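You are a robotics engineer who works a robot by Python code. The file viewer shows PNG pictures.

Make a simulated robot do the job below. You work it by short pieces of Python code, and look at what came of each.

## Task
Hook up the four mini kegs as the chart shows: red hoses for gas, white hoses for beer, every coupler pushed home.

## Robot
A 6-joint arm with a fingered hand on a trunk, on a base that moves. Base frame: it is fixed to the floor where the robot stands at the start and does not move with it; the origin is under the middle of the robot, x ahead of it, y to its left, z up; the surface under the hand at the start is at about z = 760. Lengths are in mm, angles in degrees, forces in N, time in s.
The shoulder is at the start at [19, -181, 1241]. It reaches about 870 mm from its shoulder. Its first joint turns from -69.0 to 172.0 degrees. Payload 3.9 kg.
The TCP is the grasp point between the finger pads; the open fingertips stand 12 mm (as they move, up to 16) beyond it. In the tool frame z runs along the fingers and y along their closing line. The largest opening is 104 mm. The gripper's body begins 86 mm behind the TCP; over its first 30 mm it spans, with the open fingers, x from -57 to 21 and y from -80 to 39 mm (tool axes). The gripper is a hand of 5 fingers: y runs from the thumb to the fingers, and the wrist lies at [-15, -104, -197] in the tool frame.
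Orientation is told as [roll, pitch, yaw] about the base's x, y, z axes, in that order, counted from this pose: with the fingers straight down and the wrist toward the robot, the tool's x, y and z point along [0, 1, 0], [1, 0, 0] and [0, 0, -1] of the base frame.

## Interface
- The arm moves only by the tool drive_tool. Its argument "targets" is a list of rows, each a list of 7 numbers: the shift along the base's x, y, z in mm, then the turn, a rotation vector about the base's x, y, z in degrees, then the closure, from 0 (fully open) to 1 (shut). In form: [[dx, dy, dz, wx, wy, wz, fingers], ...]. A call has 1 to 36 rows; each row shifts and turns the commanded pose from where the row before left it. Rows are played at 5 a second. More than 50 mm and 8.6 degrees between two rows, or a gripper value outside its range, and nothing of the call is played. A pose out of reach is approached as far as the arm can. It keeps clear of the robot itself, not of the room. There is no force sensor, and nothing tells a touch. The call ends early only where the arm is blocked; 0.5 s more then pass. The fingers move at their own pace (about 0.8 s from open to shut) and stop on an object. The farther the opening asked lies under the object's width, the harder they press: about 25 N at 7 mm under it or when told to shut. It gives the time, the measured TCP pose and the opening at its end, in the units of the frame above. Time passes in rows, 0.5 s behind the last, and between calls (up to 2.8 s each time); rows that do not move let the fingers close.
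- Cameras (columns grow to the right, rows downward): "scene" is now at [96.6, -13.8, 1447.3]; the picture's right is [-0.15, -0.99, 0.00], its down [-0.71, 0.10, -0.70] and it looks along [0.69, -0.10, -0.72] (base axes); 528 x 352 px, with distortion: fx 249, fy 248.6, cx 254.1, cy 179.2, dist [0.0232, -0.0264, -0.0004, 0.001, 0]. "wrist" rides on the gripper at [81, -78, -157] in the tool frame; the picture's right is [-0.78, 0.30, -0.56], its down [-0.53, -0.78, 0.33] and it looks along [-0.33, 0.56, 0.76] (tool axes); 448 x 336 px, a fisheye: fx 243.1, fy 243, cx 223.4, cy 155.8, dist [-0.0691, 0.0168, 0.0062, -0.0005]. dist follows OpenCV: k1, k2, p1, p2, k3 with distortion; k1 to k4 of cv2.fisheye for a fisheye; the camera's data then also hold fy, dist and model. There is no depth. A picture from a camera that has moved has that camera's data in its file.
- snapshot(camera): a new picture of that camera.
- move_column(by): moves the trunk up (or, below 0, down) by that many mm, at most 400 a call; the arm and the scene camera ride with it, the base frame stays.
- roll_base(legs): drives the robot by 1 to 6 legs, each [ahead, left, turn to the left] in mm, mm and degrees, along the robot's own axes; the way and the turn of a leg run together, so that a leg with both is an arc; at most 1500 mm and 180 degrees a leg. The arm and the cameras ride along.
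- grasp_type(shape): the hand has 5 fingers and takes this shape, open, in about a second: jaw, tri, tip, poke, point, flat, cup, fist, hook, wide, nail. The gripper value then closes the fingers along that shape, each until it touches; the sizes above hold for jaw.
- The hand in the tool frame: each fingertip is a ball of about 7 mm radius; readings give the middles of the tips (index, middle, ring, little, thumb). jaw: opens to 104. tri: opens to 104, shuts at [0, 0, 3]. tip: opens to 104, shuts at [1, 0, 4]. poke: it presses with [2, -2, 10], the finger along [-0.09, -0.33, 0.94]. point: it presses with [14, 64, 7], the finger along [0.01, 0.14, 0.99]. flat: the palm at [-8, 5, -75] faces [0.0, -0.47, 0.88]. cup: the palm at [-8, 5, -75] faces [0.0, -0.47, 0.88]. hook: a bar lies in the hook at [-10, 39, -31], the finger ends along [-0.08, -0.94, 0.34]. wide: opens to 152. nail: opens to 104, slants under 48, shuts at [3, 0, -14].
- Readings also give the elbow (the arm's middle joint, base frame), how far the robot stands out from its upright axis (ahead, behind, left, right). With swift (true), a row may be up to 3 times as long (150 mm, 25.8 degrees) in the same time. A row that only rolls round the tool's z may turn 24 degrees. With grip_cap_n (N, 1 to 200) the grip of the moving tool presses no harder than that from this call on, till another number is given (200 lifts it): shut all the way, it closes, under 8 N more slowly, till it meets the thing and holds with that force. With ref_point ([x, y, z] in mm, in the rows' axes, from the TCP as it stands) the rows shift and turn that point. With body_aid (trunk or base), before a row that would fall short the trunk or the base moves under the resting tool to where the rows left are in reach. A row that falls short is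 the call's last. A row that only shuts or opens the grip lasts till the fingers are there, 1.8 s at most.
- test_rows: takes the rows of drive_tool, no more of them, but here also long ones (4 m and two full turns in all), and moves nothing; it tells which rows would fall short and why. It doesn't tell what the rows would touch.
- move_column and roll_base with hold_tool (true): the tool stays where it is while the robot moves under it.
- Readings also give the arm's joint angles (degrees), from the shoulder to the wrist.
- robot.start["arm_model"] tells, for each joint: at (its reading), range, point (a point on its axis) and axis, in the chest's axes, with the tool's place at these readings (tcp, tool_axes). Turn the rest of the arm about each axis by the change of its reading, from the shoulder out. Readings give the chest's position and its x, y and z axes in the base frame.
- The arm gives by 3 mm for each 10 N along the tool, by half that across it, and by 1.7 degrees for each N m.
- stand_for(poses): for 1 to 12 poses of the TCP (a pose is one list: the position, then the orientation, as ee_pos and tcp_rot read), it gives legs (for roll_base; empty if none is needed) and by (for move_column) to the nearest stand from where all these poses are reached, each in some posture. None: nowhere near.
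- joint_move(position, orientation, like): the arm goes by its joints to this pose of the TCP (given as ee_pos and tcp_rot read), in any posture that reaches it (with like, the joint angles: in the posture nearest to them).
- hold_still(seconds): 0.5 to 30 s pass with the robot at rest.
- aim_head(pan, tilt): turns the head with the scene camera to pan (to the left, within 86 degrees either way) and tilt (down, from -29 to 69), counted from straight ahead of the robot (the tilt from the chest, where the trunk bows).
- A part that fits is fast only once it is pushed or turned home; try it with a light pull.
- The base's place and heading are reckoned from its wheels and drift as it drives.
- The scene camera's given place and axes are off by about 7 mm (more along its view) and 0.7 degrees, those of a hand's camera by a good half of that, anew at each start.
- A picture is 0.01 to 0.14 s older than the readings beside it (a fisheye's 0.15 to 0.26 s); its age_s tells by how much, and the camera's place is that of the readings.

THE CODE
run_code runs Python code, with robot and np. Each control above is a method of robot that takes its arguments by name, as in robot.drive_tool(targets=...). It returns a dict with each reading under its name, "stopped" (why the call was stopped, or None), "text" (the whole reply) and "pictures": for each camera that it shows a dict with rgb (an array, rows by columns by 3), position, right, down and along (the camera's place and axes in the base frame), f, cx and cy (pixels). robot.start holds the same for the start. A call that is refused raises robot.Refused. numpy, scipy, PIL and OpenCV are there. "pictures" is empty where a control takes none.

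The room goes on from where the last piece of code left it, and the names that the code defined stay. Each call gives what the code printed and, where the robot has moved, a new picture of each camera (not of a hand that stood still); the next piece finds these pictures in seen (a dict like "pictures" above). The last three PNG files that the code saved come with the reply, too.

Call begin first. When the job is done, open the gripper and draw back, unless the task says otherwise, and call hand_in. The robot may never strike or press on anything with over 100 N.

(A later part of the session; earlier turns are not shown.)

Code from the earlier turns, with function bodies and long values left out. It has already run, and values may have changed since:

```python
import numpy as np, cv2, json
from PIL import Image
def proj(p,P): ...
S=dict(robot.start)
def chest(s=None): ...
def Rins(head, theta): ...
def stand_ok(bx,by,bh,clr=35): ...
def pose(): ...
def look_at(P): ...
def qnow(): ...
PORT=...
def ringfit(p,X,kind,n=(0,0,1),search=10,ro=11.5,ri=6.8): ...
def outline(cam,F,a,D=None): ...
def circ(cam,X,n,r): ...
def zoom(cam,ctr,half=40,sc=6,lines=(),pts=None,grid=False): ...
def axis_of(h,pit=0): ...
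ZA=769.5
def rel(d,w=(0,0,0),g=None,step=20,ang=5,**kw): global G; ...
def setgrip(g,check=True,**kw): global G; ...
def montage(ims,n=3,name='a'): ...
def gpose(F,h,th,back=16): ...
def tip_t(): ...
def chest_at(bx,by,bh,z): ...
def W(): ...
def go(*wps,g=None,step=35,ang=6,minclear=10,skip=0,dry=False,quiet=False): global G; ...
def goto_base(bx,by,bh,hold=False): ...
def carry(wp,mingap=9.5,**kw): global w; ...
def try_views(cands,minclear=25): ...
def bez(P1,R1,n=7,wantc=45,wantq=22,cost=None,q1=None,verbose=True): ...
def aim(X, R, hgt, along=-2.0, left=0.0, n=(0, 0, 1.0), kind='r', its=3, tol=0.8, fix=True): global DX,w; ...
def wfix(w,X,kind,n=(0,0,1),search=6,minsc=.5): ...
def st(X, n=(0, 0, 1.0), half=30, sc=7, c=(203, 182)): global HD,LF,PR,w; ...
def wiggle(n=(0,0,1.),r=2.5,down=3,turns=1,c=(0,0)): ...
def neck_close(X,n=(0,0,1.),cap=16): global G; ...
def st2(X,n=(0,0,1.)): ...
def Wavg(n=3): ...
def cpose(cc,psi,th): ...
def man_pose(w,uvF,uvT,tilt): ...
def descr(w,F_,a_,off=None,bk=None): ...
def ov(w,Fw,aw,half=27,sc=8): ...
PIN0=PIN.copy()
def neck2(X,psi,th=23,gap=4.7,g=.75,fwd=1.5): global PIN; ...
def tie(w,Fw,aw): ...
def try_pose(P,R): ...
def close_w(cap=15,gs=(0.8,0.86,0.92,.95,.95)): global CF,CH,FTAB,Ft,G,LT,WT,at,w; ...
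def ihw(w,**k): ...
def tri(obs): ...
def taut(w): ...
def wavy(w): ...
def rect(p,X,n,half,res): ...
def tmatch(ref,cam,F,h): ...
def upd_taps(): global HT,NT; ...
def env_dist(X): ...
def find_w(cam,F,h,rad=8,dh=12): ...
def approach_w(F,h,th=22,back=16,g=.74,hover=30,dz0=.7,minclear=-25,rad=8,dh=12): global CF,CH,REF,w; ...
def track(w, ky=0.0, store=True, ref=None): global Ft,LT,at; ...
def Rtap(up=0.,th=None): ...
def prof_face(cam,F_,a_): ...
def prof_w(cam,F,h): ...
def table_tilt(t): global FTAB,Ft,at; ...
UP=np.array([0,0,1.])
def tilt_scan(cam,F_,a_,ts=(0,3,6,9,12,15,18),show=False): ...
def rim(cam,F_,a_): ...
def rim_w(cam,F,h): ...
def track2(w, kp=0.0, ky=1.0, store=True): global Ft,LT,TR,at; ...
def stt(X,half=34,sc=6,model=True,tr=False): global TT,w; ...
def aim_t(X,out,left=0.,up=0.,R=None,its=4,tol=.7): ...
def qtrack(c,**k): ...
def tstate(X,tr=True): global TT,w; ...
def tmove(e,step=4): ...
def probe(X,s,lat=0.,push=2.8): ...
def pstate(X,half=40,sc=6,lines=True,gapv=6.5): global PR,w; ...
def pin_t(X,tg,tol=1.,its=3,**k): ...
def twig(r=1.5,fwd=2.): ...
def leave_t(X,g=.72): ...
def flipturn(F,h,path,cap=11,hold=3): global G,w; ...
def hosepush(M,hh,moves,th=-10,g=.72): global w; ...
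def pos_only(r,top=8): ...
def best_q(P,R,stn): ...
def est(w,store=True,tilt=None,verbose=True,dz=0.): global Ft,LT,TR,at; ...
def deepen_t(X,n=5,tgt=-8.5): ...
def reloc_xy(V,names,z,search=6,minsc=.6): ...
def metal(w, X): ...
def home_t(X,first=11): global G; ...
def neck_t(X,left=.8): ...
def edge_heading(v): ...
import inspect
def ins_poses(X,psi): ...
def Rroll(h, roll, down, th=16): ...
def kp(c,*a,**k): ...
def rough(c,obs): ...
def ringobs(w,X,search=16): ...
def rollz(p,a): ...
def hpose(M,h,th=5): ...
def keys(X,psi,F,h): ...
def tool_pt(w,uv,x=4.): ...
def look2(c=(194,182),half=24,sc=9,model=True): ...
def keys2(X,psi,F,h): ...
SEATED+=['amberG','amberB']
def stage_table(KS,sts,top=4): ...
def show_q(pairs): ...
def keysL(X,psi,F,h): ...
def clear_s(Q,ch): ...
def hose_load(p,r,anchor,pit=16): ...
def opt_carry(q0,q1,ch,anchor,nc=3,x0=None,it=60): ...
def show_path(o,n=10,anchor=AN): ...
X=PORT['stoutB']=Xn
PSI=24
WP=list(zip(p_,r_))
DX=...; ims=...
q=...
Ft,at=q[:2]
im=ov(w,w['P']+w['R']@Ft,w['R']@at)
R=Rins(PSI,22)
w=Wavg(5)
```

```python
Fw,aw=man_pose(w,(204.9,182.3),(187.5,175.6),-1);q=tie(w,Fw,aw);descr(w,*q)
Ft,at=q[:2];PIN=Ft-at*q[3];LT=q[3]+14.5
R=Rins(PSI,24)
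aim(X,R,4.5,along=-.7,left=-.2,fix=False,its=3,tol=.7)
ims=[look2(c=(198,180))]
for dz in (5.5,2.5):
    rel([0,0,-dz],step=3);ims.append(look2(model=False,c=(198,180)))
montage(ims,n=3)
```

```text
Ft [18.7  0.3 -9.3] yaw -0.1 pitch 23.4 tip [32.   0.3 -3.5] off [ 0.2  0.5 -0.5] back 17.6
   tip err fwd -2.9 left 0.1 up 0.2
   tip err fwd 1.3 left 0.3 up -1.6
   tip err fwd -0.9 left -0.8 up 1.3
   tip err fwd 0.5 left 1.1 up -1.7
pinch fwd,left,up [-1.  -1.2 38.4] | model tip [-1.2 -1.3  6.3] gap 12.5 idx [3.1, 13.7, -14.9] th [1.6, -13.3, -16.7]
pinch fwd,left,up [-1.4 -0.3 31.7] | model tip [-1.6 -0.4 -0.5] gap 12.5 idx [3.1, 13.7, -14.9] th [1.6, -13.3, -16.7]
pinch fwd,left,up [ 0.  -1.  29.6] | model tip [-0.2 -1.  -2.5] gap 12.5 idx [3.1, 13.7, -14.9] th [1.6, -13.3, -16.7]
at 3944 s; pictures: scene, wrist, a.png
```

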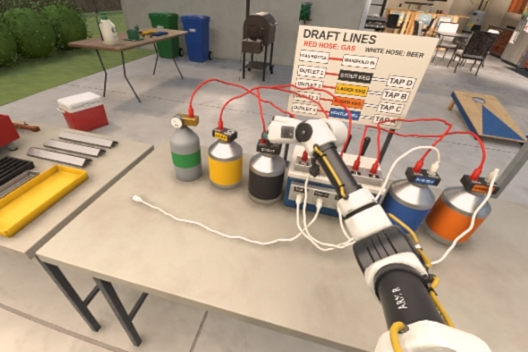

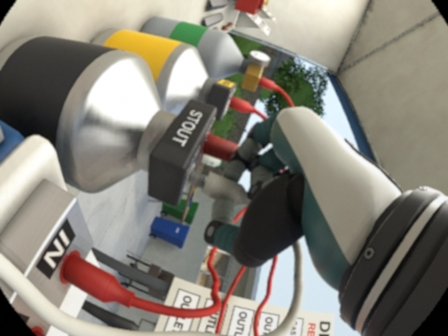

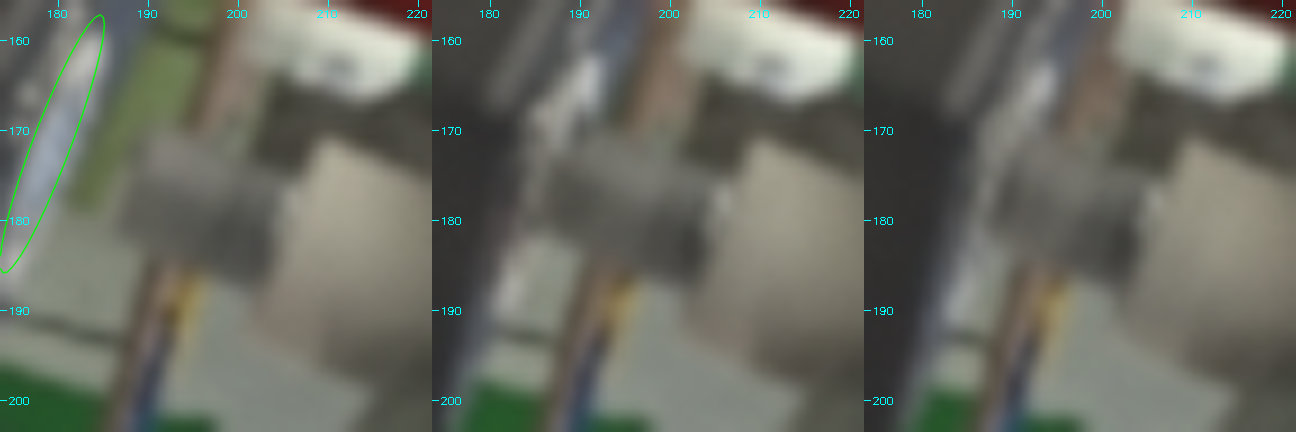

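```python
ims=[]
wiggle(r=1.3,down=2);ims.append(look2(model=False,c=(200,180)))
if PR[2]-LT<-3.6:
  for i in range(2):
    rel(-HD*PR[0]*.5-LF*(PR[1]+.8)*.5+[0,0,-2.5],step=2);ims.append(look2(model=False,c=(200,180)))
    if PR[2]-LT<-8.4: break
montage(ims,n=3)
```

```text
pinch fwd,left,up [-0.9 -0.2 27.7] | model tip [-1.1 -0.3 -4.4] gap 12.4 idx [3.1, 13.7, -14.9] th [2.6, -12.1, -16.1]
pinch fwd,left,up [-1.2 -0.  26.5] | model tip [-1.4 -0.1 -5.6] gap 12.4 idx [3.1, 13.7, -14.9] th [2.4, -13.2, -15.7]
pinch fwd,left,up [-0.8  0.7 23.8] | model tip [-1.1  0.7 -8.3] gap 12.5 idx [3.1, 13.7, -14.9] th [2.4, -13.2, -15.7]
at 3951 s; pictures: scene, wrist, a.png
```

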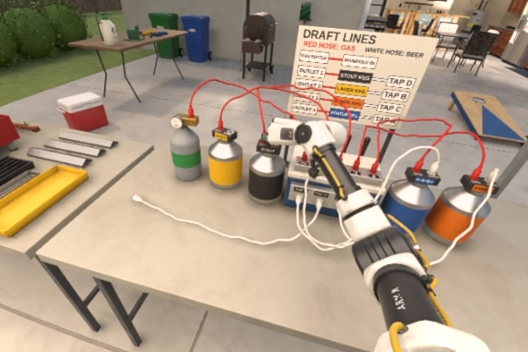

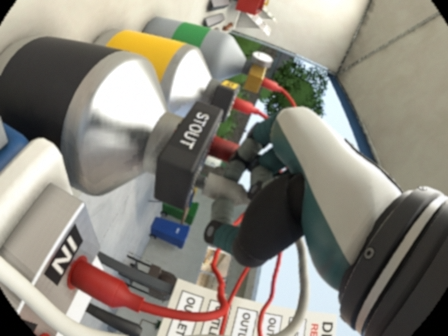

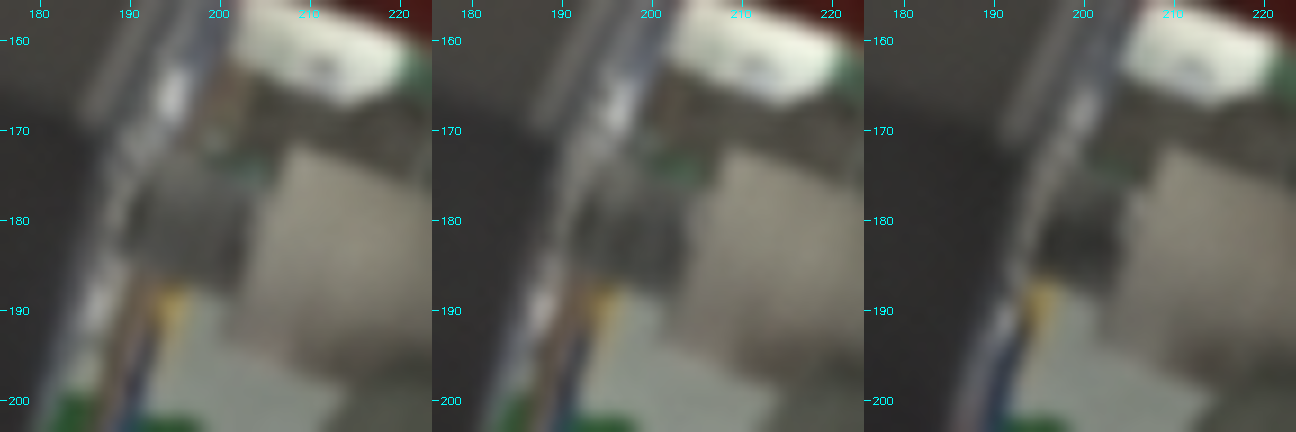

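```python
wiggle(r=1.3,down=1.5);ims=[look2(model=False,c=(200,180))]
rel([0,0,2],step=3)
ims+=neck2(X,29,th=24,gap=6.3,g=.79,fwd=.5)
w=W();w=dict(w);w['P']=w['P']+DX;w['position']=w['position']+DX
ims.append(zoom(w,(210,186),36,6,outline(w,X+UP*6,-UP),None,True))
montage(ims,n=3)
```

```text
pinch fwd,left,up [-0.6 -1.2 22.4] | model tip [-0.8 -1.2 -9.7] gap 12.5 idx [3.1, 13.7, -14.9] th [2.4, -13.2, -15.7]
pinch fwd,left,up [ 1.3 -2.1 35.7] | model tip [-0.5 -1.5  4.8] gap 22.2 idx [2.6, 18.2, -14.2] th [2.0, -19.6, -15.1]
pinch fwd,left,up [ 0.1  0.7 38.7] | model tip [-1.6  1.3  7.8] gap 22.5 idx [2.6, 18.2, -14.2] th [2.0, -19.6, -15.1]
at 3960 s; pictures: scene, wrist, a.png
```

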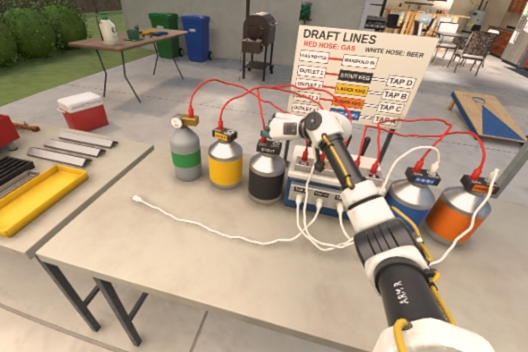

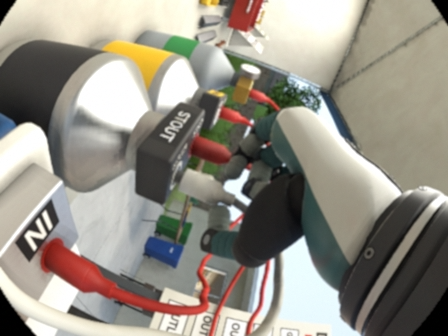

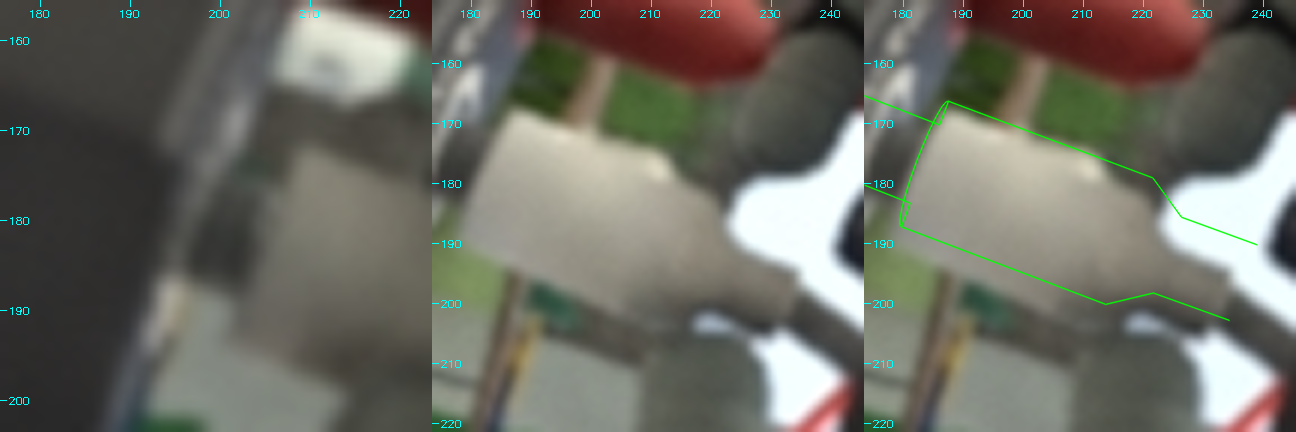

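```python
rel(LF*-1.2+HD*-.3)
ims=[neck_close(X,cap=17)]
rel([0,0,-8],step=4);ims.append(st2(X))
for dn in (3,2,2):
    wiggle(r=1.4,down=dn,c=np.clip(-(PR[:2]-[.2,-.8])*.6,-2,2));ims.append(st2(X))
    if PR[2]<31.5 or S['finger_gap']>12: break
montage(ims,n=4)
```

```text
pinch fwd,left,up [-0.5  0.2 38.7] | model tip [-2.2  0.9  7.7] gap 10.5 idx [3.0, 11.8, -15.0] th [2.4, -11.9, -16.4]
pinch fwd,left,up [-0.3  0.  36.2] | model tip [-1.9  0.8  5.2] gap 10.4 idx [3.4, 12.0, -13.8] th [1.4, -10.7, -15.8]
pinch fwd,left,up [ 0.9 -1.1 32. ] | model tip [-0.7 -0.3  1. ] gap 9.4 idx [3.4, 12.0, -13.8] th [1.4, -10.7, -15.8]
pinch fwd,left,up [ 0.2 -1.4 31. ] | model tip [-1.3 -0.6  0.1] gap 8.9 idx [3.2, 11.3, -13.8] th [2.3, -11.9, -15.6]
at 3970 s; pictures: scene, wrist, a.png
```

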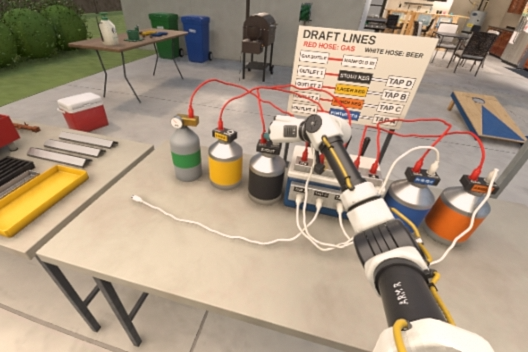

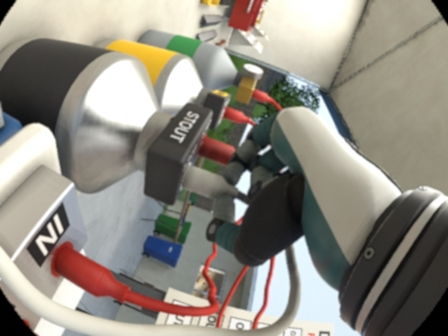

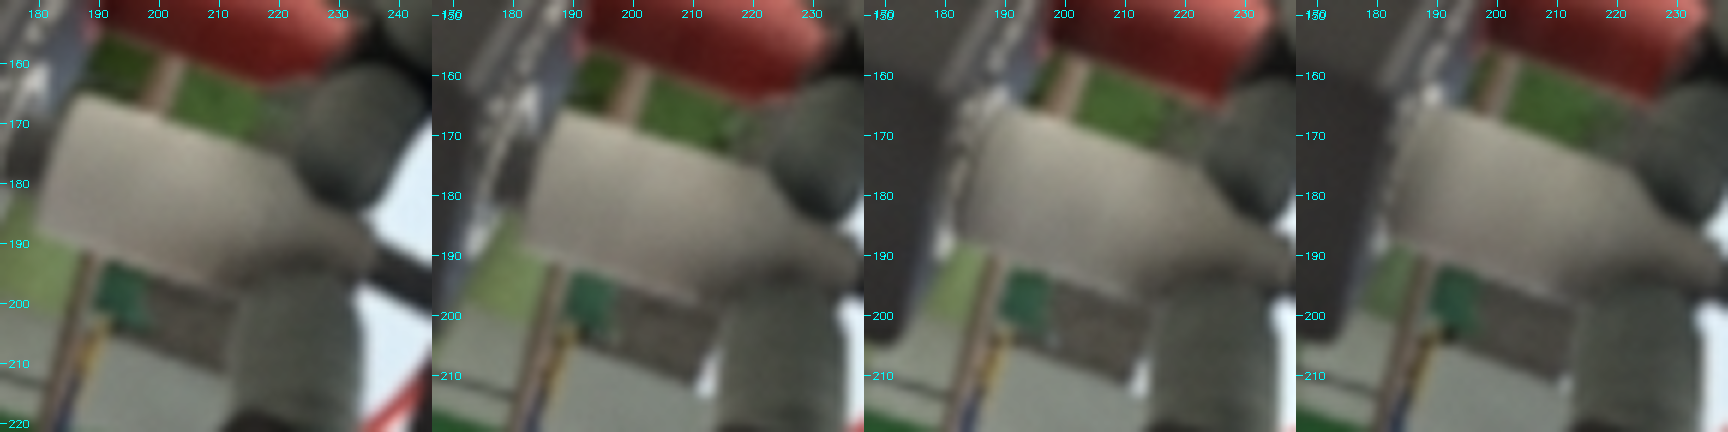

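```python
rel([0,0,6],step=4);setgrip(.79);R=pose()[1]
rel(-R[:,2]*25+[0,0,0],step=8);w=Wavg(2);w=dict(w);w['P']=w['P']+DX;w['position']=w['position']+DX
ims=[zoom(w,proj(w,X+UP*15)[0],36,6),zoom(w,proj(w,X+UP*15)[0],36,6,outline(w,X,-UP))]
SEATED+=['stoutG','stoutB']
P,R=pose();P1=P-axis_of(0)*55+[0,15,-10];print(try_pose(P1,R))
go((P1,R),step=10,minclear=0)
montage(ims,n=2)
```

```text
(np.float64(25.514494790982233), array([ 24.00024206,  59.65056134,   0.        ,  96.07371311,
        65.82642409, -41.07763538, -78.98902195]))
go 6 {'ok': True, 'margin': 48, 'clear': (13, 'c_stoutB', 2), 'dq': 3, 'q': [23, 61, 0, 96, 67, -40, -79]}
at 3976 s; pictures: scene, wrist, a.png
```

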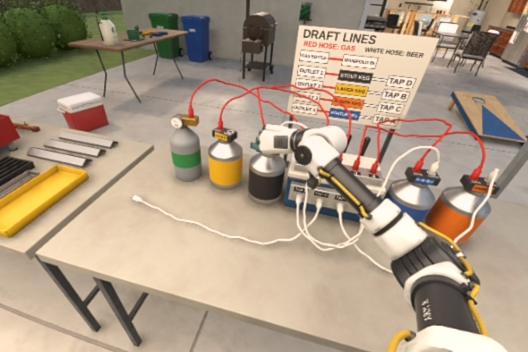

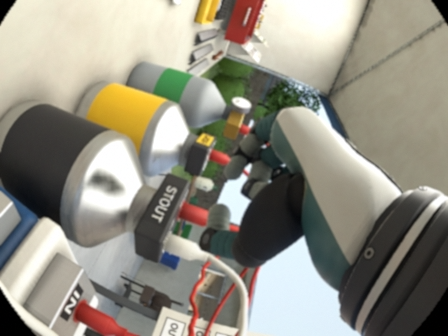

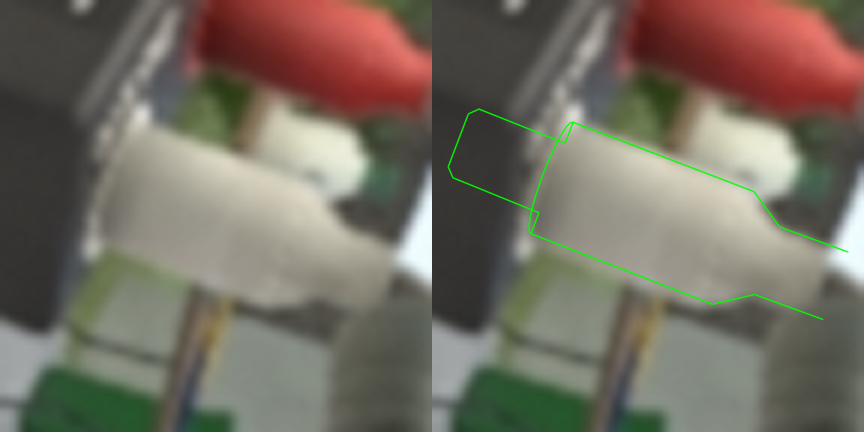

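```python
P1,R1=gpose(np.array([590,190,ZA]),90,14);P1=P1+[0,0,55];r=try_pose(P1,R1);print(r[0])
wp=bez(P1,R1,7,q1=r[1],verbose=False,wantc=40,wantq=16);print([p.round().tolist() for p,r_ in wp]);go(*wp,minclear=12,step=45,ang=8)
X=PORT['lagerB'];FB=np.array([613,358,ZA]);PSI=20;KL=keysL(X,PSI,FB,86);P0l=(KL[0][0]+[0,0,14],KL[0][1]);AN=(640,-120)
res=[]
for s in [(30,-170,60,1170),(50,-170,60,1170),(50,-130,56,1170),(70,-150,58,1170),(30,-110,54,1170),(70,-100,54,1170),(50,-100,52,1190)]:
    a=best_q(*P0l,s);b=best_q(*KL[5],s);c_=best_q(*KL[7],s);g=best_q(*KL[0],s)
    if not stand_ok(*s[:3]) or min(a[0],b[0],c_[0])<8: print(s,'no',int(a[0]),int(b[0]),int(c_[0]));continue
    o=opt_carry(a[1],b[1],chest_at(*s),AN,it=30);res.append((o['cost'],s,o));print(s,int(g[0]),int(a[0]),int(b[0]),int(c_[0]),{k:round(float(o[k]),2) for k in ('cost','clear','qual','flop')})
res.sort(key=lambda x:x[0]);print(res[0][1]);show_path(res[0][2],anchor=AN)
```

```text
18.883719877816738
bez clear 40.0 qual 19.0
[[760.0, -25.0, 996.0], [748.0, 9.0, 971.0], [733.0, 44.0, 938.0], [709.0, 81.0, 900.0], [675.0, 118.0, 864.0], [634.0, 152.0, 833.0], [590.0, 175.0, 809.0]]
go 21 {'ok': True, 'margin': 18, 'clear': (36, 'stout', 5), 'dq': 8, 'q': [57, -5, 0, 41, -33, -66, 74]}
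(30, -170, 60, 1170) no -5 24 34
(50, -170, 60, 1170) no 5 24 32
(50, -130, 56, 1170) 17 18 23 33 {'cost': 105.48, 'clear': 26.27, 'qual': 17.9, 'flop': 0.1}
(70, -150, 58, 1170) 16 18 24 31 {'cost': 98.89, 'clear': 27.12, 'qual': 18.23, 'flop': 0.1}
(30, -110, 54, 1170) 17 19 23 35 {'cost': 99.02, 'clear': 27.56, 'qual': 17.25, 'flop': 0.1}
(70, -100, 54, 1170) 15 15 18 29 {'cost': 99.57, 'clear': 40.21, 'qual': 15.68, 'flop': 0.15}
(50, -100, 52, 1190) 16 16 25 37 {'cost': 108.33, 'clear': 26.97, 'qual': 16.46, 'flop': 0.1}
(70, -150, 58, 1170)
[667. 312. 786.] x [-0.21  0.95  0.24] z [ 0.15  0.27 -0.95] [45, -4, 0, 53, -38, -54, 65] cl 28 flop 0.09 yaw -0.04
[702. 268. 794.] x [-0.44  0.9   0.09] z [ 0.31  0.24 -0.92] [36, 1, 0, 64, -35, -45, 48] cl 29 flop 0.09 yaw -0.08
[724. 221. 801.] x [-0.59  0.8  -0.12] z [ 0.47  0.21 -0.86] [28, 7, 0, 74, -30, -37, 32] cl 28 flop 0.08 yaw -0.13
[737. 177. 816.] x [-0.65  0.68 -0.35] z [ 0.62  0.2  -0.76] [20, 13, 0, 83, -25, -30, 18] cl 29 flop 0.07 yaw -0.22
[744. 142. 840.] x [-0.63  0.53 -0.56] z [ 0.74  0.21 -0.64] [14, 19, 0, 90, -19, -25, 4] cl 31 flop 0.03 yaw -0.35
[749. 118. 874.] x [-0.56  0.39 -0.73] z [ 0.83  0.25 -0.5 ] [9, 26, 0, 97, -13, -21, -8] cl 42 flop -0.08 yaw -0.51
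[752. 104. 914.] x [-0.45  0.26 -0.85] z [ 0.88  0.3  -0.37] [5, 34, 0, 102, -7, -19, -18] cl 38 flop -0.28 yaw -0.66
[757.  98. 956.] x [-0.33  0.15 -0.93] z [ 0.9   0.34 -0.26] [4, 42, 0, 106, 1, -19, -28] cl 55 flop -0.55 yaw -0.75
[770.  94. 998.] x [-0.21  0.05 -0.98] z [ 0.91  0.36 -0.18] [5, 50, 0, 108, 8, -21, -36] cl 56 flop -0.76 yaw -0.65
[ 795.   85. 1036.] x [-0.13 -0.05 -0.99] z [ 0.93  0.34 -0.14] [7, 57, 0, 109, 16, -25, -43] cl 54 flop -0.88 yaw -0.48
at 3981 s; pictures: scene, wrist
```

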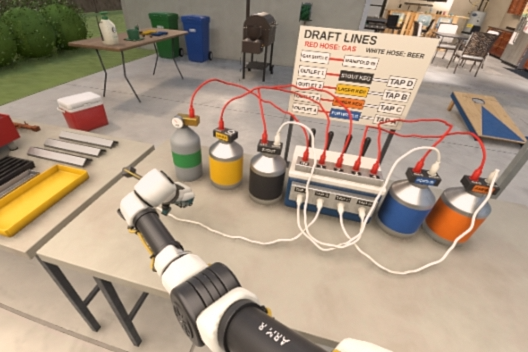

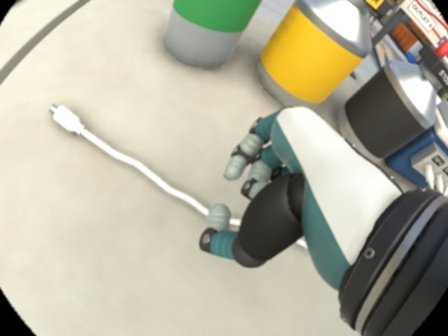

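```python
src=inspect.getsource(opt_carry).replace("+.01*(np.maximum(p[:,2]-1045,0)**2).sum()","+.01*(np.maximum(p[:,2]-1045,0)**2).sum()+.01*(np.maximum(p[:,0]-np.interp(p[:,2],[800,950,1040],[670,735,810]),0)**2).sum()");exec(src)
goto_base(38,-122,55);look_at([720,130,850]);print(pose()[0].round())
P1,R1=cpose(X+[0,0,75]-axis_of(10)*58,10,32);r=try_pose(P1,R1);print(r[0])
wp=bez(P1,R1,7,q1=r[1],verbose=False,wantq=18);print([p.round().tolist() for p,r_ in wp]);go(*wp,minclear=15,step=45,ang=8)
V=[Wavg(2)];OB=[ringobs(V[0],X,22)];Xr=ringfit(V[0],X,'w',(0,0,1),22)[2]
montage([zoom(V[0],proj(V[0],Xr)[0],40,6,[circ(V[0],Xr,UP,11.5)])],n=1)
```

```text
base [39.8, -120.6, 54.6] None []
[657. 323. 809.]
36.64400460512534
bez clear 44.0 qual 23.0
[[662.0, 311.0, 857.0], [678.0, 285.0, 897.0], [702.0, 252.0, 931.0], [730.0, 215.0, 963.0], [759.0, 175.0, 995.0], [785.0, 133.0, 1026.0], [808.0, 84.0, 1057.0]]
go 19 {'ok': True, 'margin': 19, 'clear': (44, 'gas', 7), 'dq': 11, 'q': [36, 49, 0, 101, 41, -64, -57]}
  ring [151.  193.1] 0.87 [849.3  91.5 987.4]
at 3991 s; pictures: scene, wrist, a.png
```

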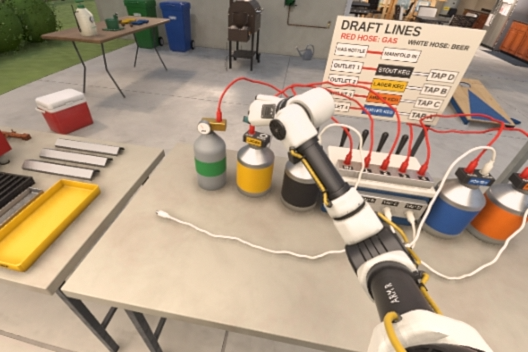

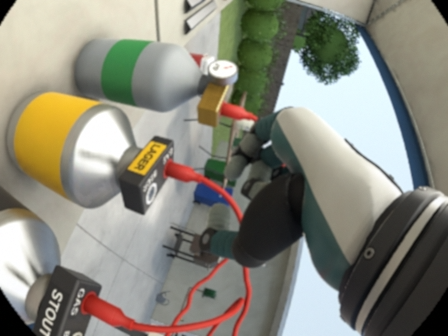

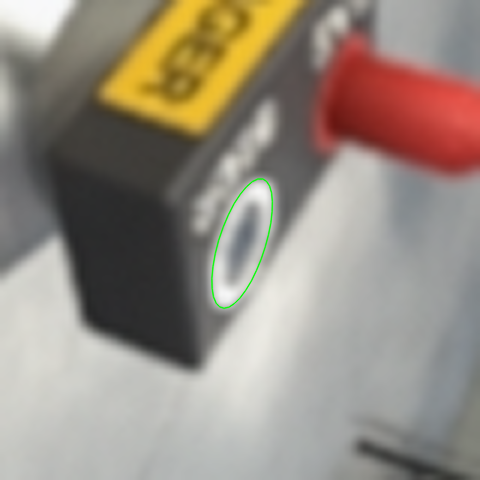

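```python
X0=PORT['lagerB'].copy();X=Xr
V+=try_views([cpose(X+[0,0,75]-axis_of(0)*72+[0,-5,0],0,52),cpose(X+[0,0,58]-axis_of(20)*42,20,31)],minclear=10)
OB=[ringobs(v,X,6) for v in V];Xn,e=tri(OB);print(Xn,e)
d=Xn-X0;d[2]=0
for k in PORT: PORT[k]=PORT[k]+d
X=PORT['lagerB']=Xn
F0=FB+d;P1,R1=gpose(F0,86,14);P1=P1+[0,0,40];r=try_pose(P1,R1);print(r)
wp=bez(P1,R1,7,q1=r[1],verbose=False,wantc=40,wantq=16);go(*wp,minclear=12,step=45,ang=8);w=Wavg(2)
F,h,sc=find_w(w,F0,86,12,6)
montage([zoom(v,proj(v,Xn)[0],30,7,[circ(v,Xn,UP,11.5),circ(v,PORT['lagerG'],UP,11.5)]) for v in V],n=3)
```

```text
ring [151.  193.2] 0.87 [849.3  91.5 987.4]
  ring [182.3 212.3] 0.9 [852.8  93.2 987.4]
  ring [163.2 190.6] 0.85 [850.3  91.9 987.4]
[852.81312733  93.49516694 986.53206025] [np.float64(0.5), np.float64(0.7), np.float64(0.4)]
(np.float64(18.31518442019774), array([ 54.44328462,  -9.68481558,   0.        ,  41.24446007,
       -37.32457329, -65.73746249,  77.18438849]))
bez clear 40.0 qual 18.0
go 20 {'ok': True, 'margin': 13, 'clear': (39, 'table', 2), 'dq': 12, 'q': [54, -10, 0, 42, -37, -66, 77]}
  find_w [611.5 357.1 769.5] 80.9 0.93 -> [611.9 357.7 769.5] 84.0 0.26 0.76
at 4000 s; pictures: scene, wrist, a.png
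```

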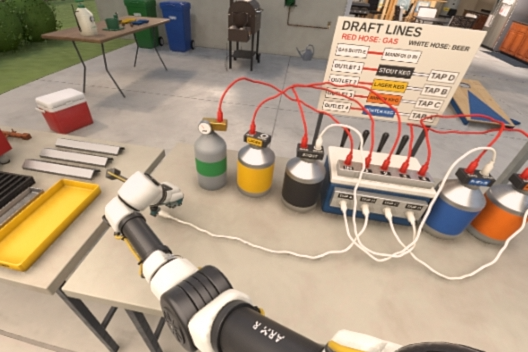

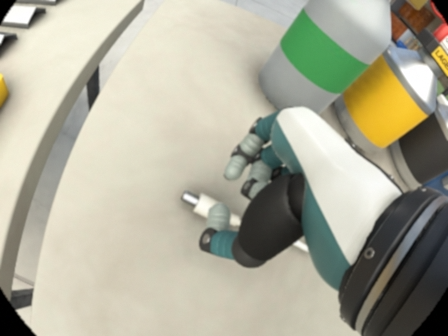

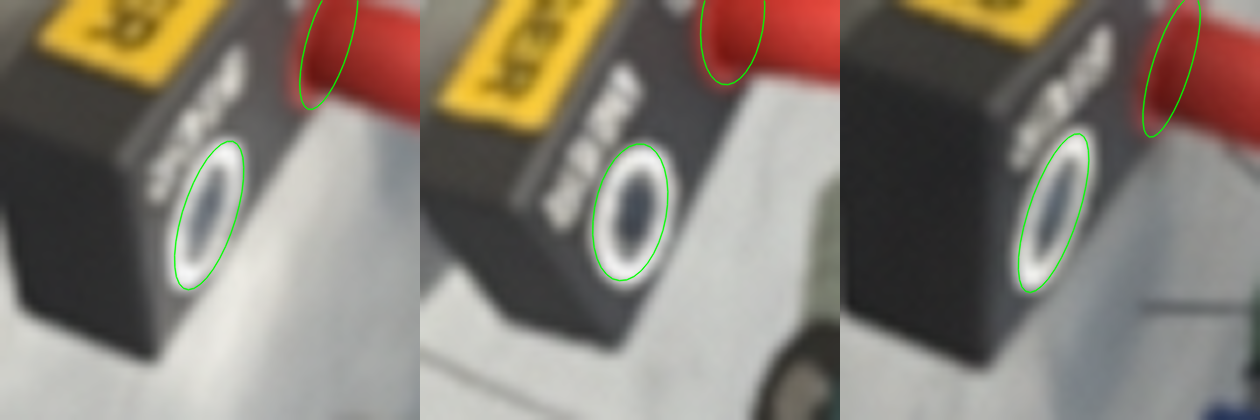

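```python
PIN=PIN0.copy()
ims,ok=approach_w(F,h,th=16,rad=2,dh=6,minclear=-5,hover=24,dz0=.3);print(ok,qnow().round())
montage(ims,n=3)
```

```text
find_w [612.2 356.8 769.5] 81.2 0.95 -> [612.7 357.1 769.5] 83.9 0.26 0.84
  match [612.8 356.5 769.5] 84.0 0.98
  match [613.6 357.8 769.5] 85.0 0.98
  rest [-0.8 -0.6 -0.7]
True [ 51.  -9.   0.  39. -39. -61.  83.]
at 4004 s; pictures: scene, wrist, a.png
```

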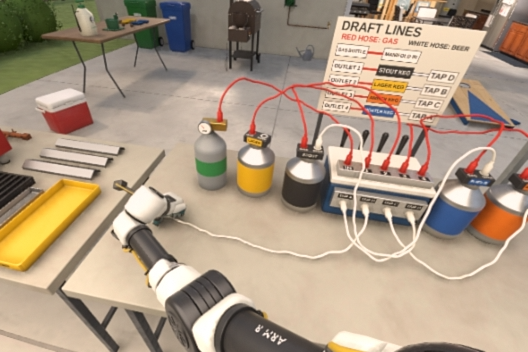

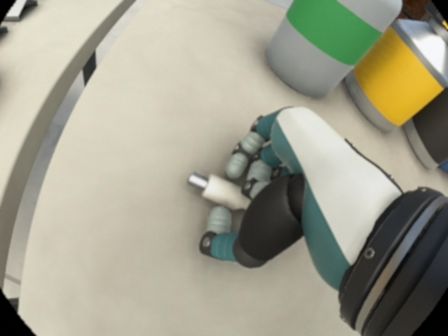

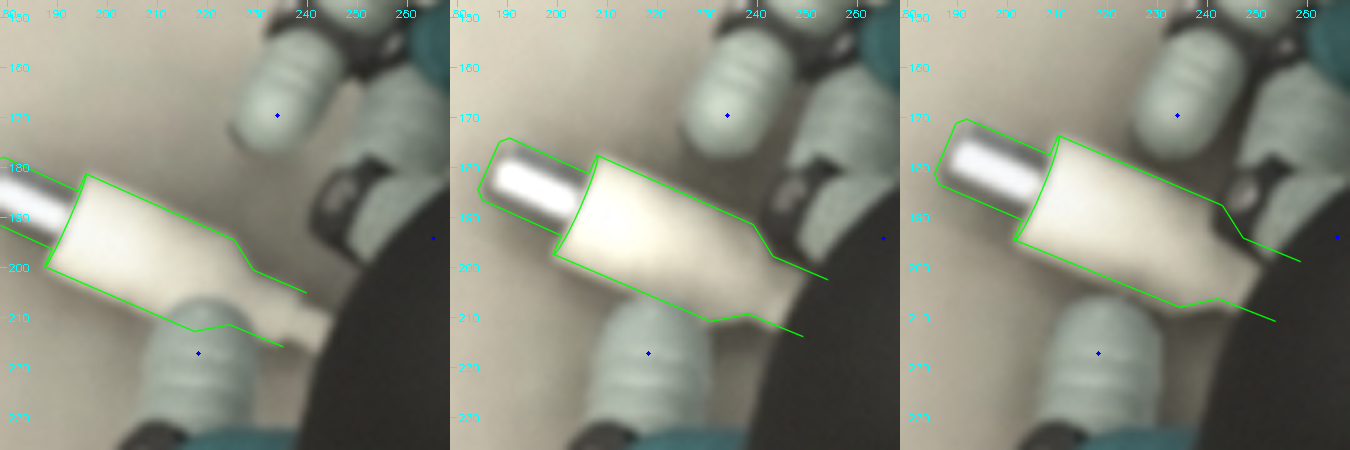

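```python
ims=[cv2.resize(close_w(16),(420,420))]
rel(np.array([0,0,20.])-axis_of(h)*8,step=6)
PSI=18;KL=keysL(X,PSI,F,h);b=try_pose(*KL[5]);print(b[0])
o=opt_carry(qnow(),b[1],chest(),AN,it=50);print({k:round(float(o[k]),2) for k in ('cost','clear','qual','flop')});show_path(o,anchor=AN)
assert o['clear']>20 and o['qual']>14 and o['flop']<.2
cl,p_,r_=clear_s(o['path'](10),o['ch']);WP=list(zip(p_,r_))
ims+=carry(WP[:5],mingap=11)
montage(ims,n=3)
```

```text
closed [ 18.2   0.9 -10.3] yaw -1.9 pitch 16.3 0.98 L 30.3 [[3.2, 13.5, -15.2], [2.3, -12.8, -15.6]] 13.5
27.49630947793216
{'cost': 94.66, 'clear': 28.52, 'qual': 17.5, 'flop': 0.1}
[646. 324. 790.] x [-0.43  0.89  0.16] z [ 0.2   0.27 -0.94] [41, -5, 0, 59, -33, -46, 47] cl 28 flop 0.08 yaw -0.06
[663. 304. 802.] x [-0.69  0.72 -0.11] z [ 0.43  0.28 -0.86] [34, -1, 0, 68, -25, -32, 19] cl 30 flop 0.09 yaw -0.13
[674. 277. 816.] x [-0.73  0.56 -0.38] z [ 0.61  0.31 -0.73] [28, 2, 0, 76, -16, -23, -4] cl 37 flop 0.07 yaw -0.22
[686. 247. 836.] x [-0.66  0.46 -0.59] z [ 0.75  0.32 -0.58] [23, 6, 0, 83, -7, -19, -23] cl 31 flop 0.04 yaw -0.33
[699. 218. 863.] x [-0.55  0.38 -0.74] z [ 0.83  0.33 -0.45] [19, 11, 0, 90, 1, -18, -39] cl 34 flop -0.04 yaw -0.47
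[714. 193. 897.] x [-0.44  0.29 -0.85] z [ 0.88  0.33 -0.34] [17, 17, 0, 95, 9, -19, -50] cl 45 flop -0.17 yaw -0.61
[729. 171. 937.] x [-0.33  0.2  -0.92] z [ 0.9   0.34 -0.25] [17, 24, 0, 101, 16, -23, -58] cl 57 flop -0.36 yaw -0.75
[746. 149. 977.] x [-0.24  0.11 -0.96] z [ 0.92  0.35 -0.19] [16, 33, 0, 104, 21, -26, -62] cl 71 flop -0.60 yaw -0.80
[ 766.  123. 1012.] x [-0.17  0.02 -0.99] z [ 0.93  0.34 -0.15] [16, 42, 0, 106, 26, -29, -63] cl 63 flop -0.75 yaw -0.67
[ 796.   91. 1036.] x [-0.13 -0.04 -0.99] z [ 0.94  0.31 -0.14] [15, 52, 0, 105, 30, -27, -61] cl 54 flop -0.86 yaw -0.52
[646. 324. 789.] 13.3 [[3.2, 13.5, -15.2], [3.4, -13.8, -16.3]]
[664. 305. 801.] 13.3 [[3.2, 13.5, -15.2], [3.4, -13.8, -16.3]]
[673. 277. 818.] 13.2 [[3.2, 13.5, -15.2], [3.4, -13.8, -16.3]]
[686. 248. 837.] 13.2 [[3.2, 13.5, -15.2], [3.4, -13.8, -16.3]]
[698. 219. 864.] 12.8 [[3.2, 13.5, -15.2], [3.6, -11.8, -14.9]]
at 4019 s; pictures: scene, wrist, a.png
```

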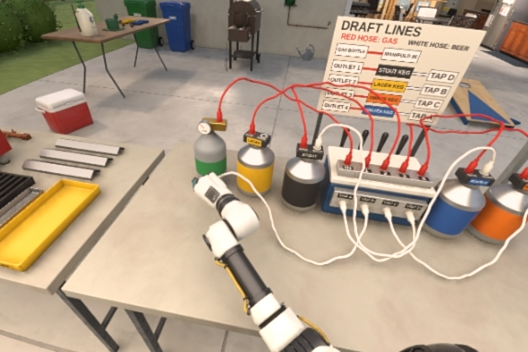

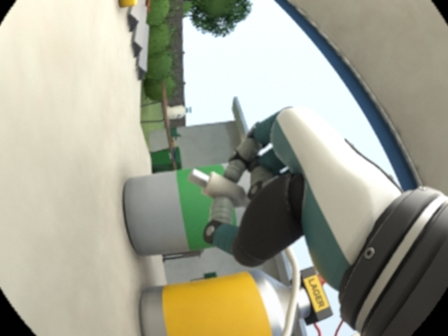

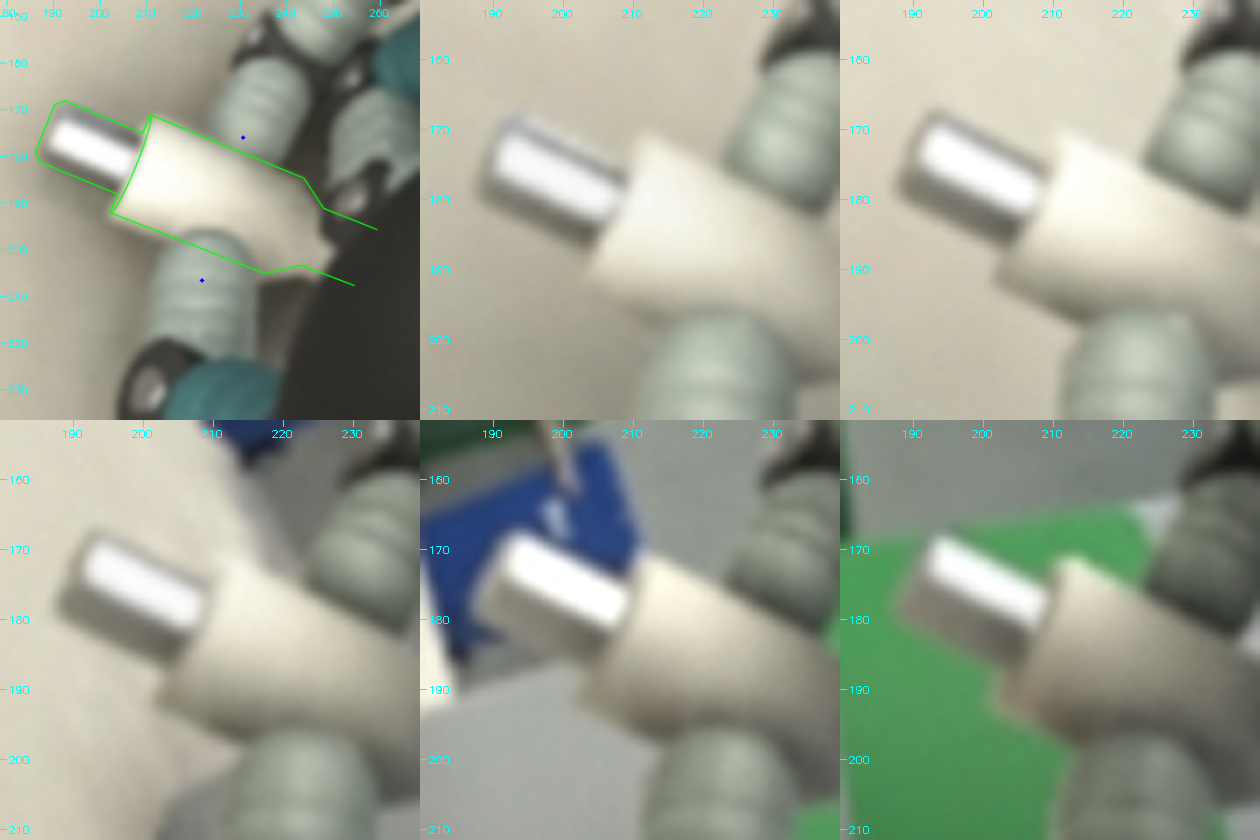

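```python
SEATED.remove('lagerG')
ims=carry(WP[5:],mingap=11.3)
if S['finger_gap']>11.3:
    R=Rins(PSI,26);P=X+[0,0,22]-axis_of(PSI)*14+axis_of(PSI-90)*3-R@tip_t();print(try_pose(P,R)[0])
    ims+=carry([(P,R)],minclear=0);w=Wavg(4);wk=w
    w2=wfix(w,X,'w');DX=w2['P']-w['P']
    Image.fromarray(zoom(w,(190,180),45,10,[circ(w,X-DX,UP,11.5)],None,True)).save('b.png')
montage(ims,n=3)
```

```text
[714. 192. 896.] 12.8 [[3.2, 13.5, -15.2], [3.6, -11.8, -14.9]]
[729. 172. 938.] 12.8 [[3.2, 13.5, -15.2], [3.6, -11.8, -14.9]]
[745. 150. 978.] 12.8 [[3.2, 13.5, -15.2], [3.6, -11.8, -14.9]]
[ 766.  123. 1011.] 12.8 [[3.2, 13.5, -15.2], [3.6, -11.8, -14.9]]
[ 797.   92. 1037.] 12.8 [[3.2, 13.5, -15.2], [2.4, -13.3, -14.5]]
36.23558532488229
[ 859.   92. 1034.] 12.9 [[2.7, 11.9, -15.3], [2.4, -13.3, -14.5]]
   wrist ring [165.  168.5] 0.79 [ 0.7 -0.8 -0. ]
at 4035 s; pictures: scene, wrist, b.png, a.png
```

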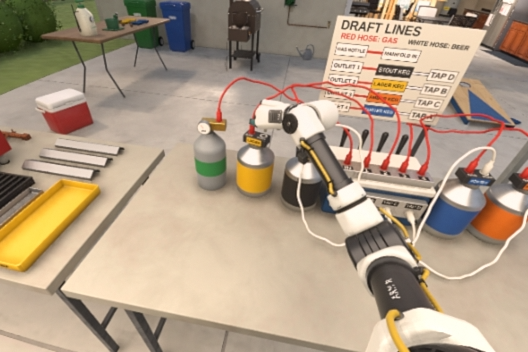

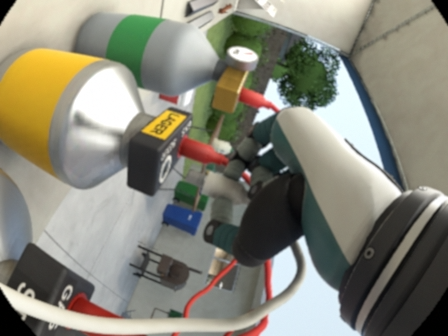

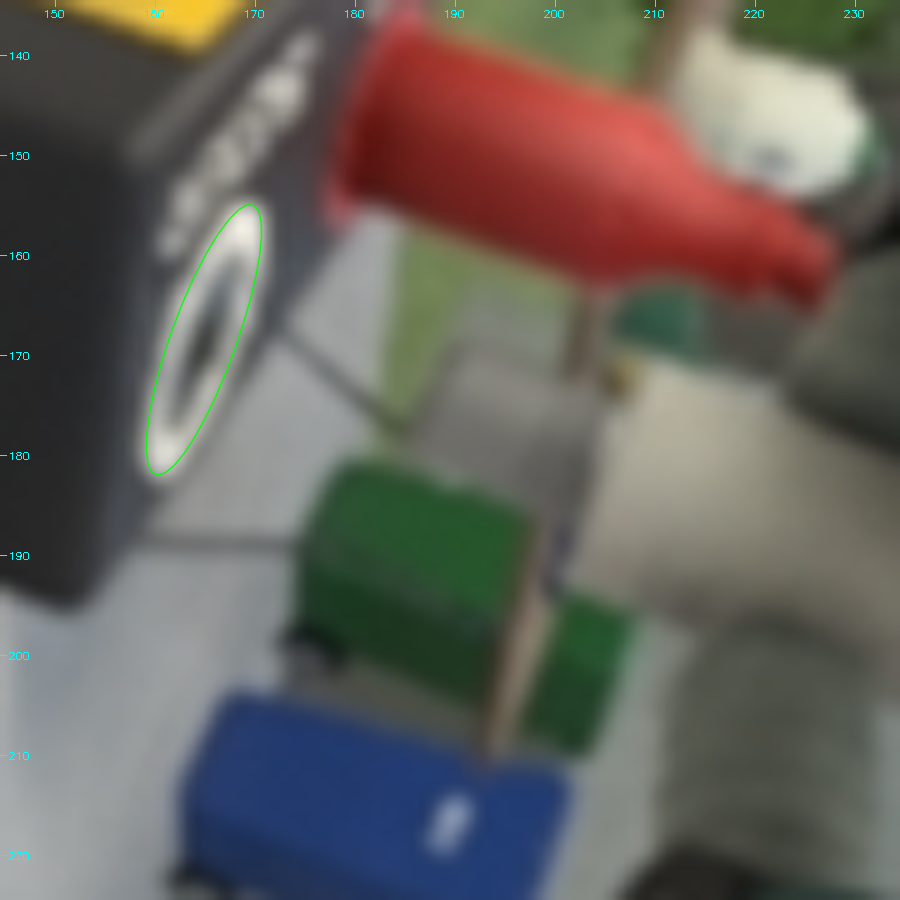

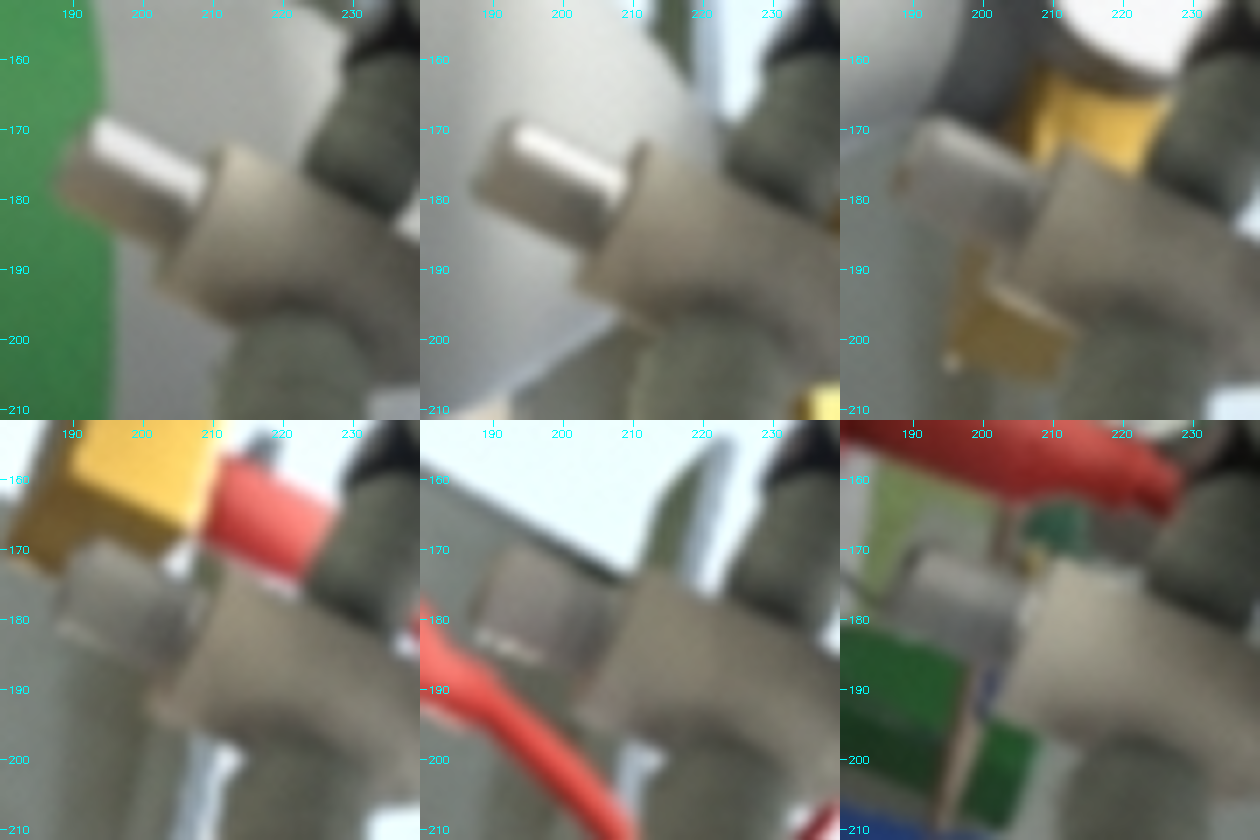

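```python
Fw,aw=man_pose(w,(205.5,182.3),(187.7,175.5),-5);q=tie(w,Fw,aw);descr(w,*q)
Ft,at=q[:2];PIN=Ft-at*q[3];LT=q[3]+14.5
R=Rins(PSI,27)
go((X-DX+[0,0,10]-axis_of(PSI)*2.5-R@tip_t(),R),step=6,ang=2.5,minclear=-20,quiet=True)
aim(X,R,4.5,along=-.7,left=-.2,fix=False,its=2,tol=.8)
im=look2(c=(196,181),half=24,sc=12);w=Wavg(4)
montage([im,zoom(w,(200,181),24,12,(),None,True),zoom(w,(200,181),24,12,outline(w,w['P']+w['R']@Ft,w['R']@at),None,True)],n=3)
```

```text
Ft [18.   1.  -8.6] yaw 1.8 pitch 27.2 tip [30.9  1.4 -1.9] off [ 0.6  1.1 -1.3] back 16.0
   tip err fwd 3.0 left -1.8 up -5.9
   tip err fwd 1.0 left 0.3 up -0.4
   tip err fwd -1.4 left -0.5 up 0.6
pinch fwd,left,up [ 0.8 -0.5 34.4] | model tip [0.7 0.3 3.9] gap 12.3 idx [3.0, 12.6, -14.5] th [3.7, -13.0, -14.4]
at 4051 s; pictures: scene, wrist, a.png
```

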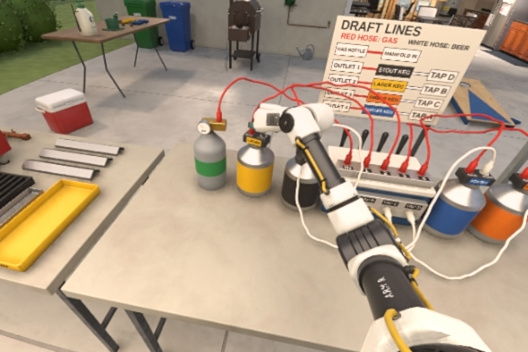

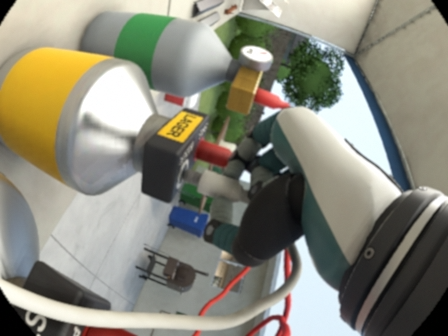

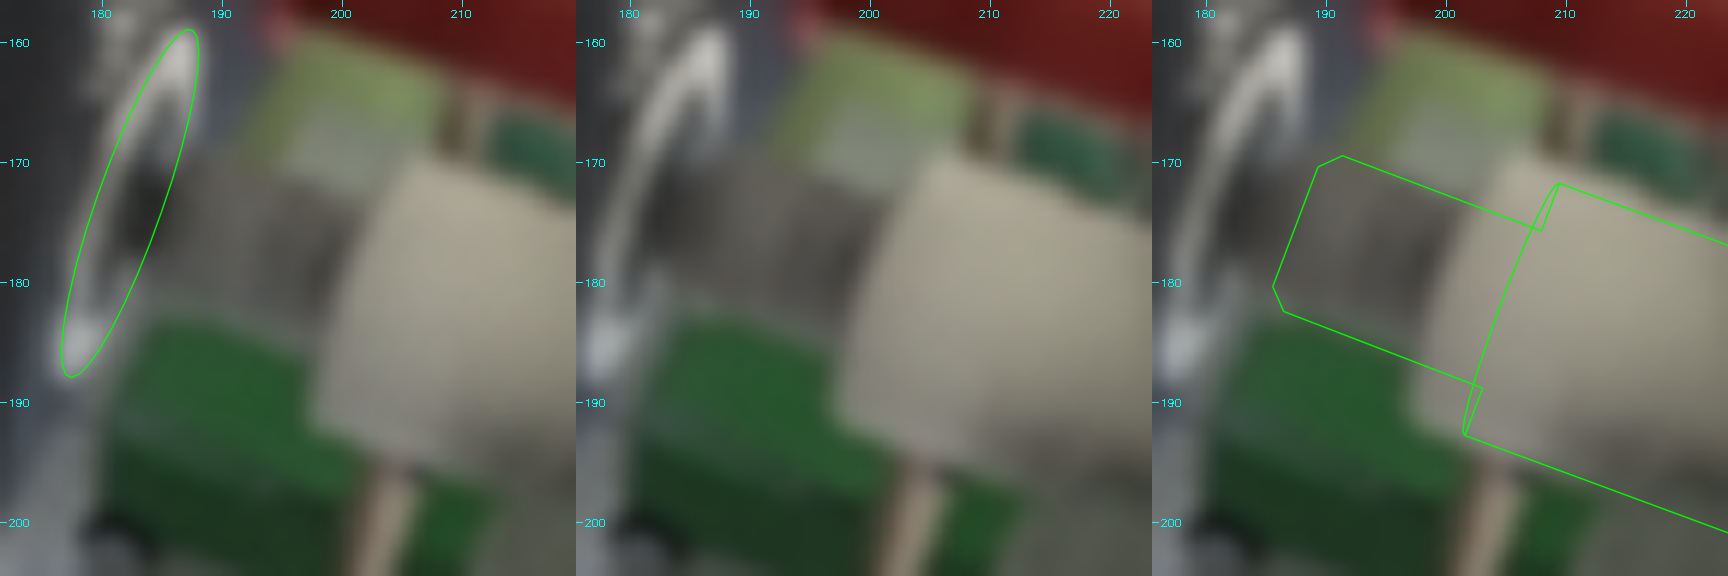

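```python
print(S['text'][:400])
for t0 in (-4,-10,-7):
    Fw,aw=man_pose(w,(201.3,180.8),(183.2,174.7),t0);q=tie(w,Fw,aw);descr(w,*q)
    T=w['P']+DX+w['R']@(q[0]+14.5*q[1])-X;print('     tip fwd,left,up',np.array([HD,LF,UP])@T)
Ft,at=q[:2];PIN=Ft-at*q[3];LT=q[3]+14.5
montage([zoom(w,(225,195),50,8,(),None,True)],n=1)
```

```text
clock: 4048.9
ee_pos: [868.1, 97.8, 1016.9]
tcp_rot: [-62.7, 0.2, 108.2]
finger_gap: 12.3
shape: nail
fingertips: [[3.0, 12.6, -14.5], [-8.9, -2.7, -58.4], [-25.5, -4.1, -64.8], [-36.9, -5.6, -70.8], [3.7, -13.0, -14.4]]
joint angles: [40.5, 46.4, 0.0, 83.8, 53.7, -53.3, -82.6]
elbow: [493.8, -209.5, 998.3]
trunk travel left (down, up): [-274.0, 183.0]
robot x, y, heading: [39.8, -120.6, 54.6]
sta
   Ft [21.3  0.5 -8. ] yaw -1.6 pitch 26.4 tip [34.3  0.1 -1.5] off [ 1.   1.6 -1.9] back 18.9
     tip fwd,left,up [-0.45042984 -0.94280827  0.69979807]
   Ft [20.7  1.3 -6.5] yaw 1.4 pitch 31.8 tip [33.   1.6  1.2] off [ 1.2  1.5 -2. ] back 19.0
     tip fwd,left,up [2.49900337 0.50402018 0.56826113]
   Ft [21.   0.9 -7.2] yaw -0.2 pitch 29.1 tip [33.7  0.9 -0.2] off [ 1.1  1.5 -2. ] back 18.9
     tip fwd,left,up [ 1.03126375 -0.21640218  0.61348545]
at 4051 s; pictures: a.png
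```

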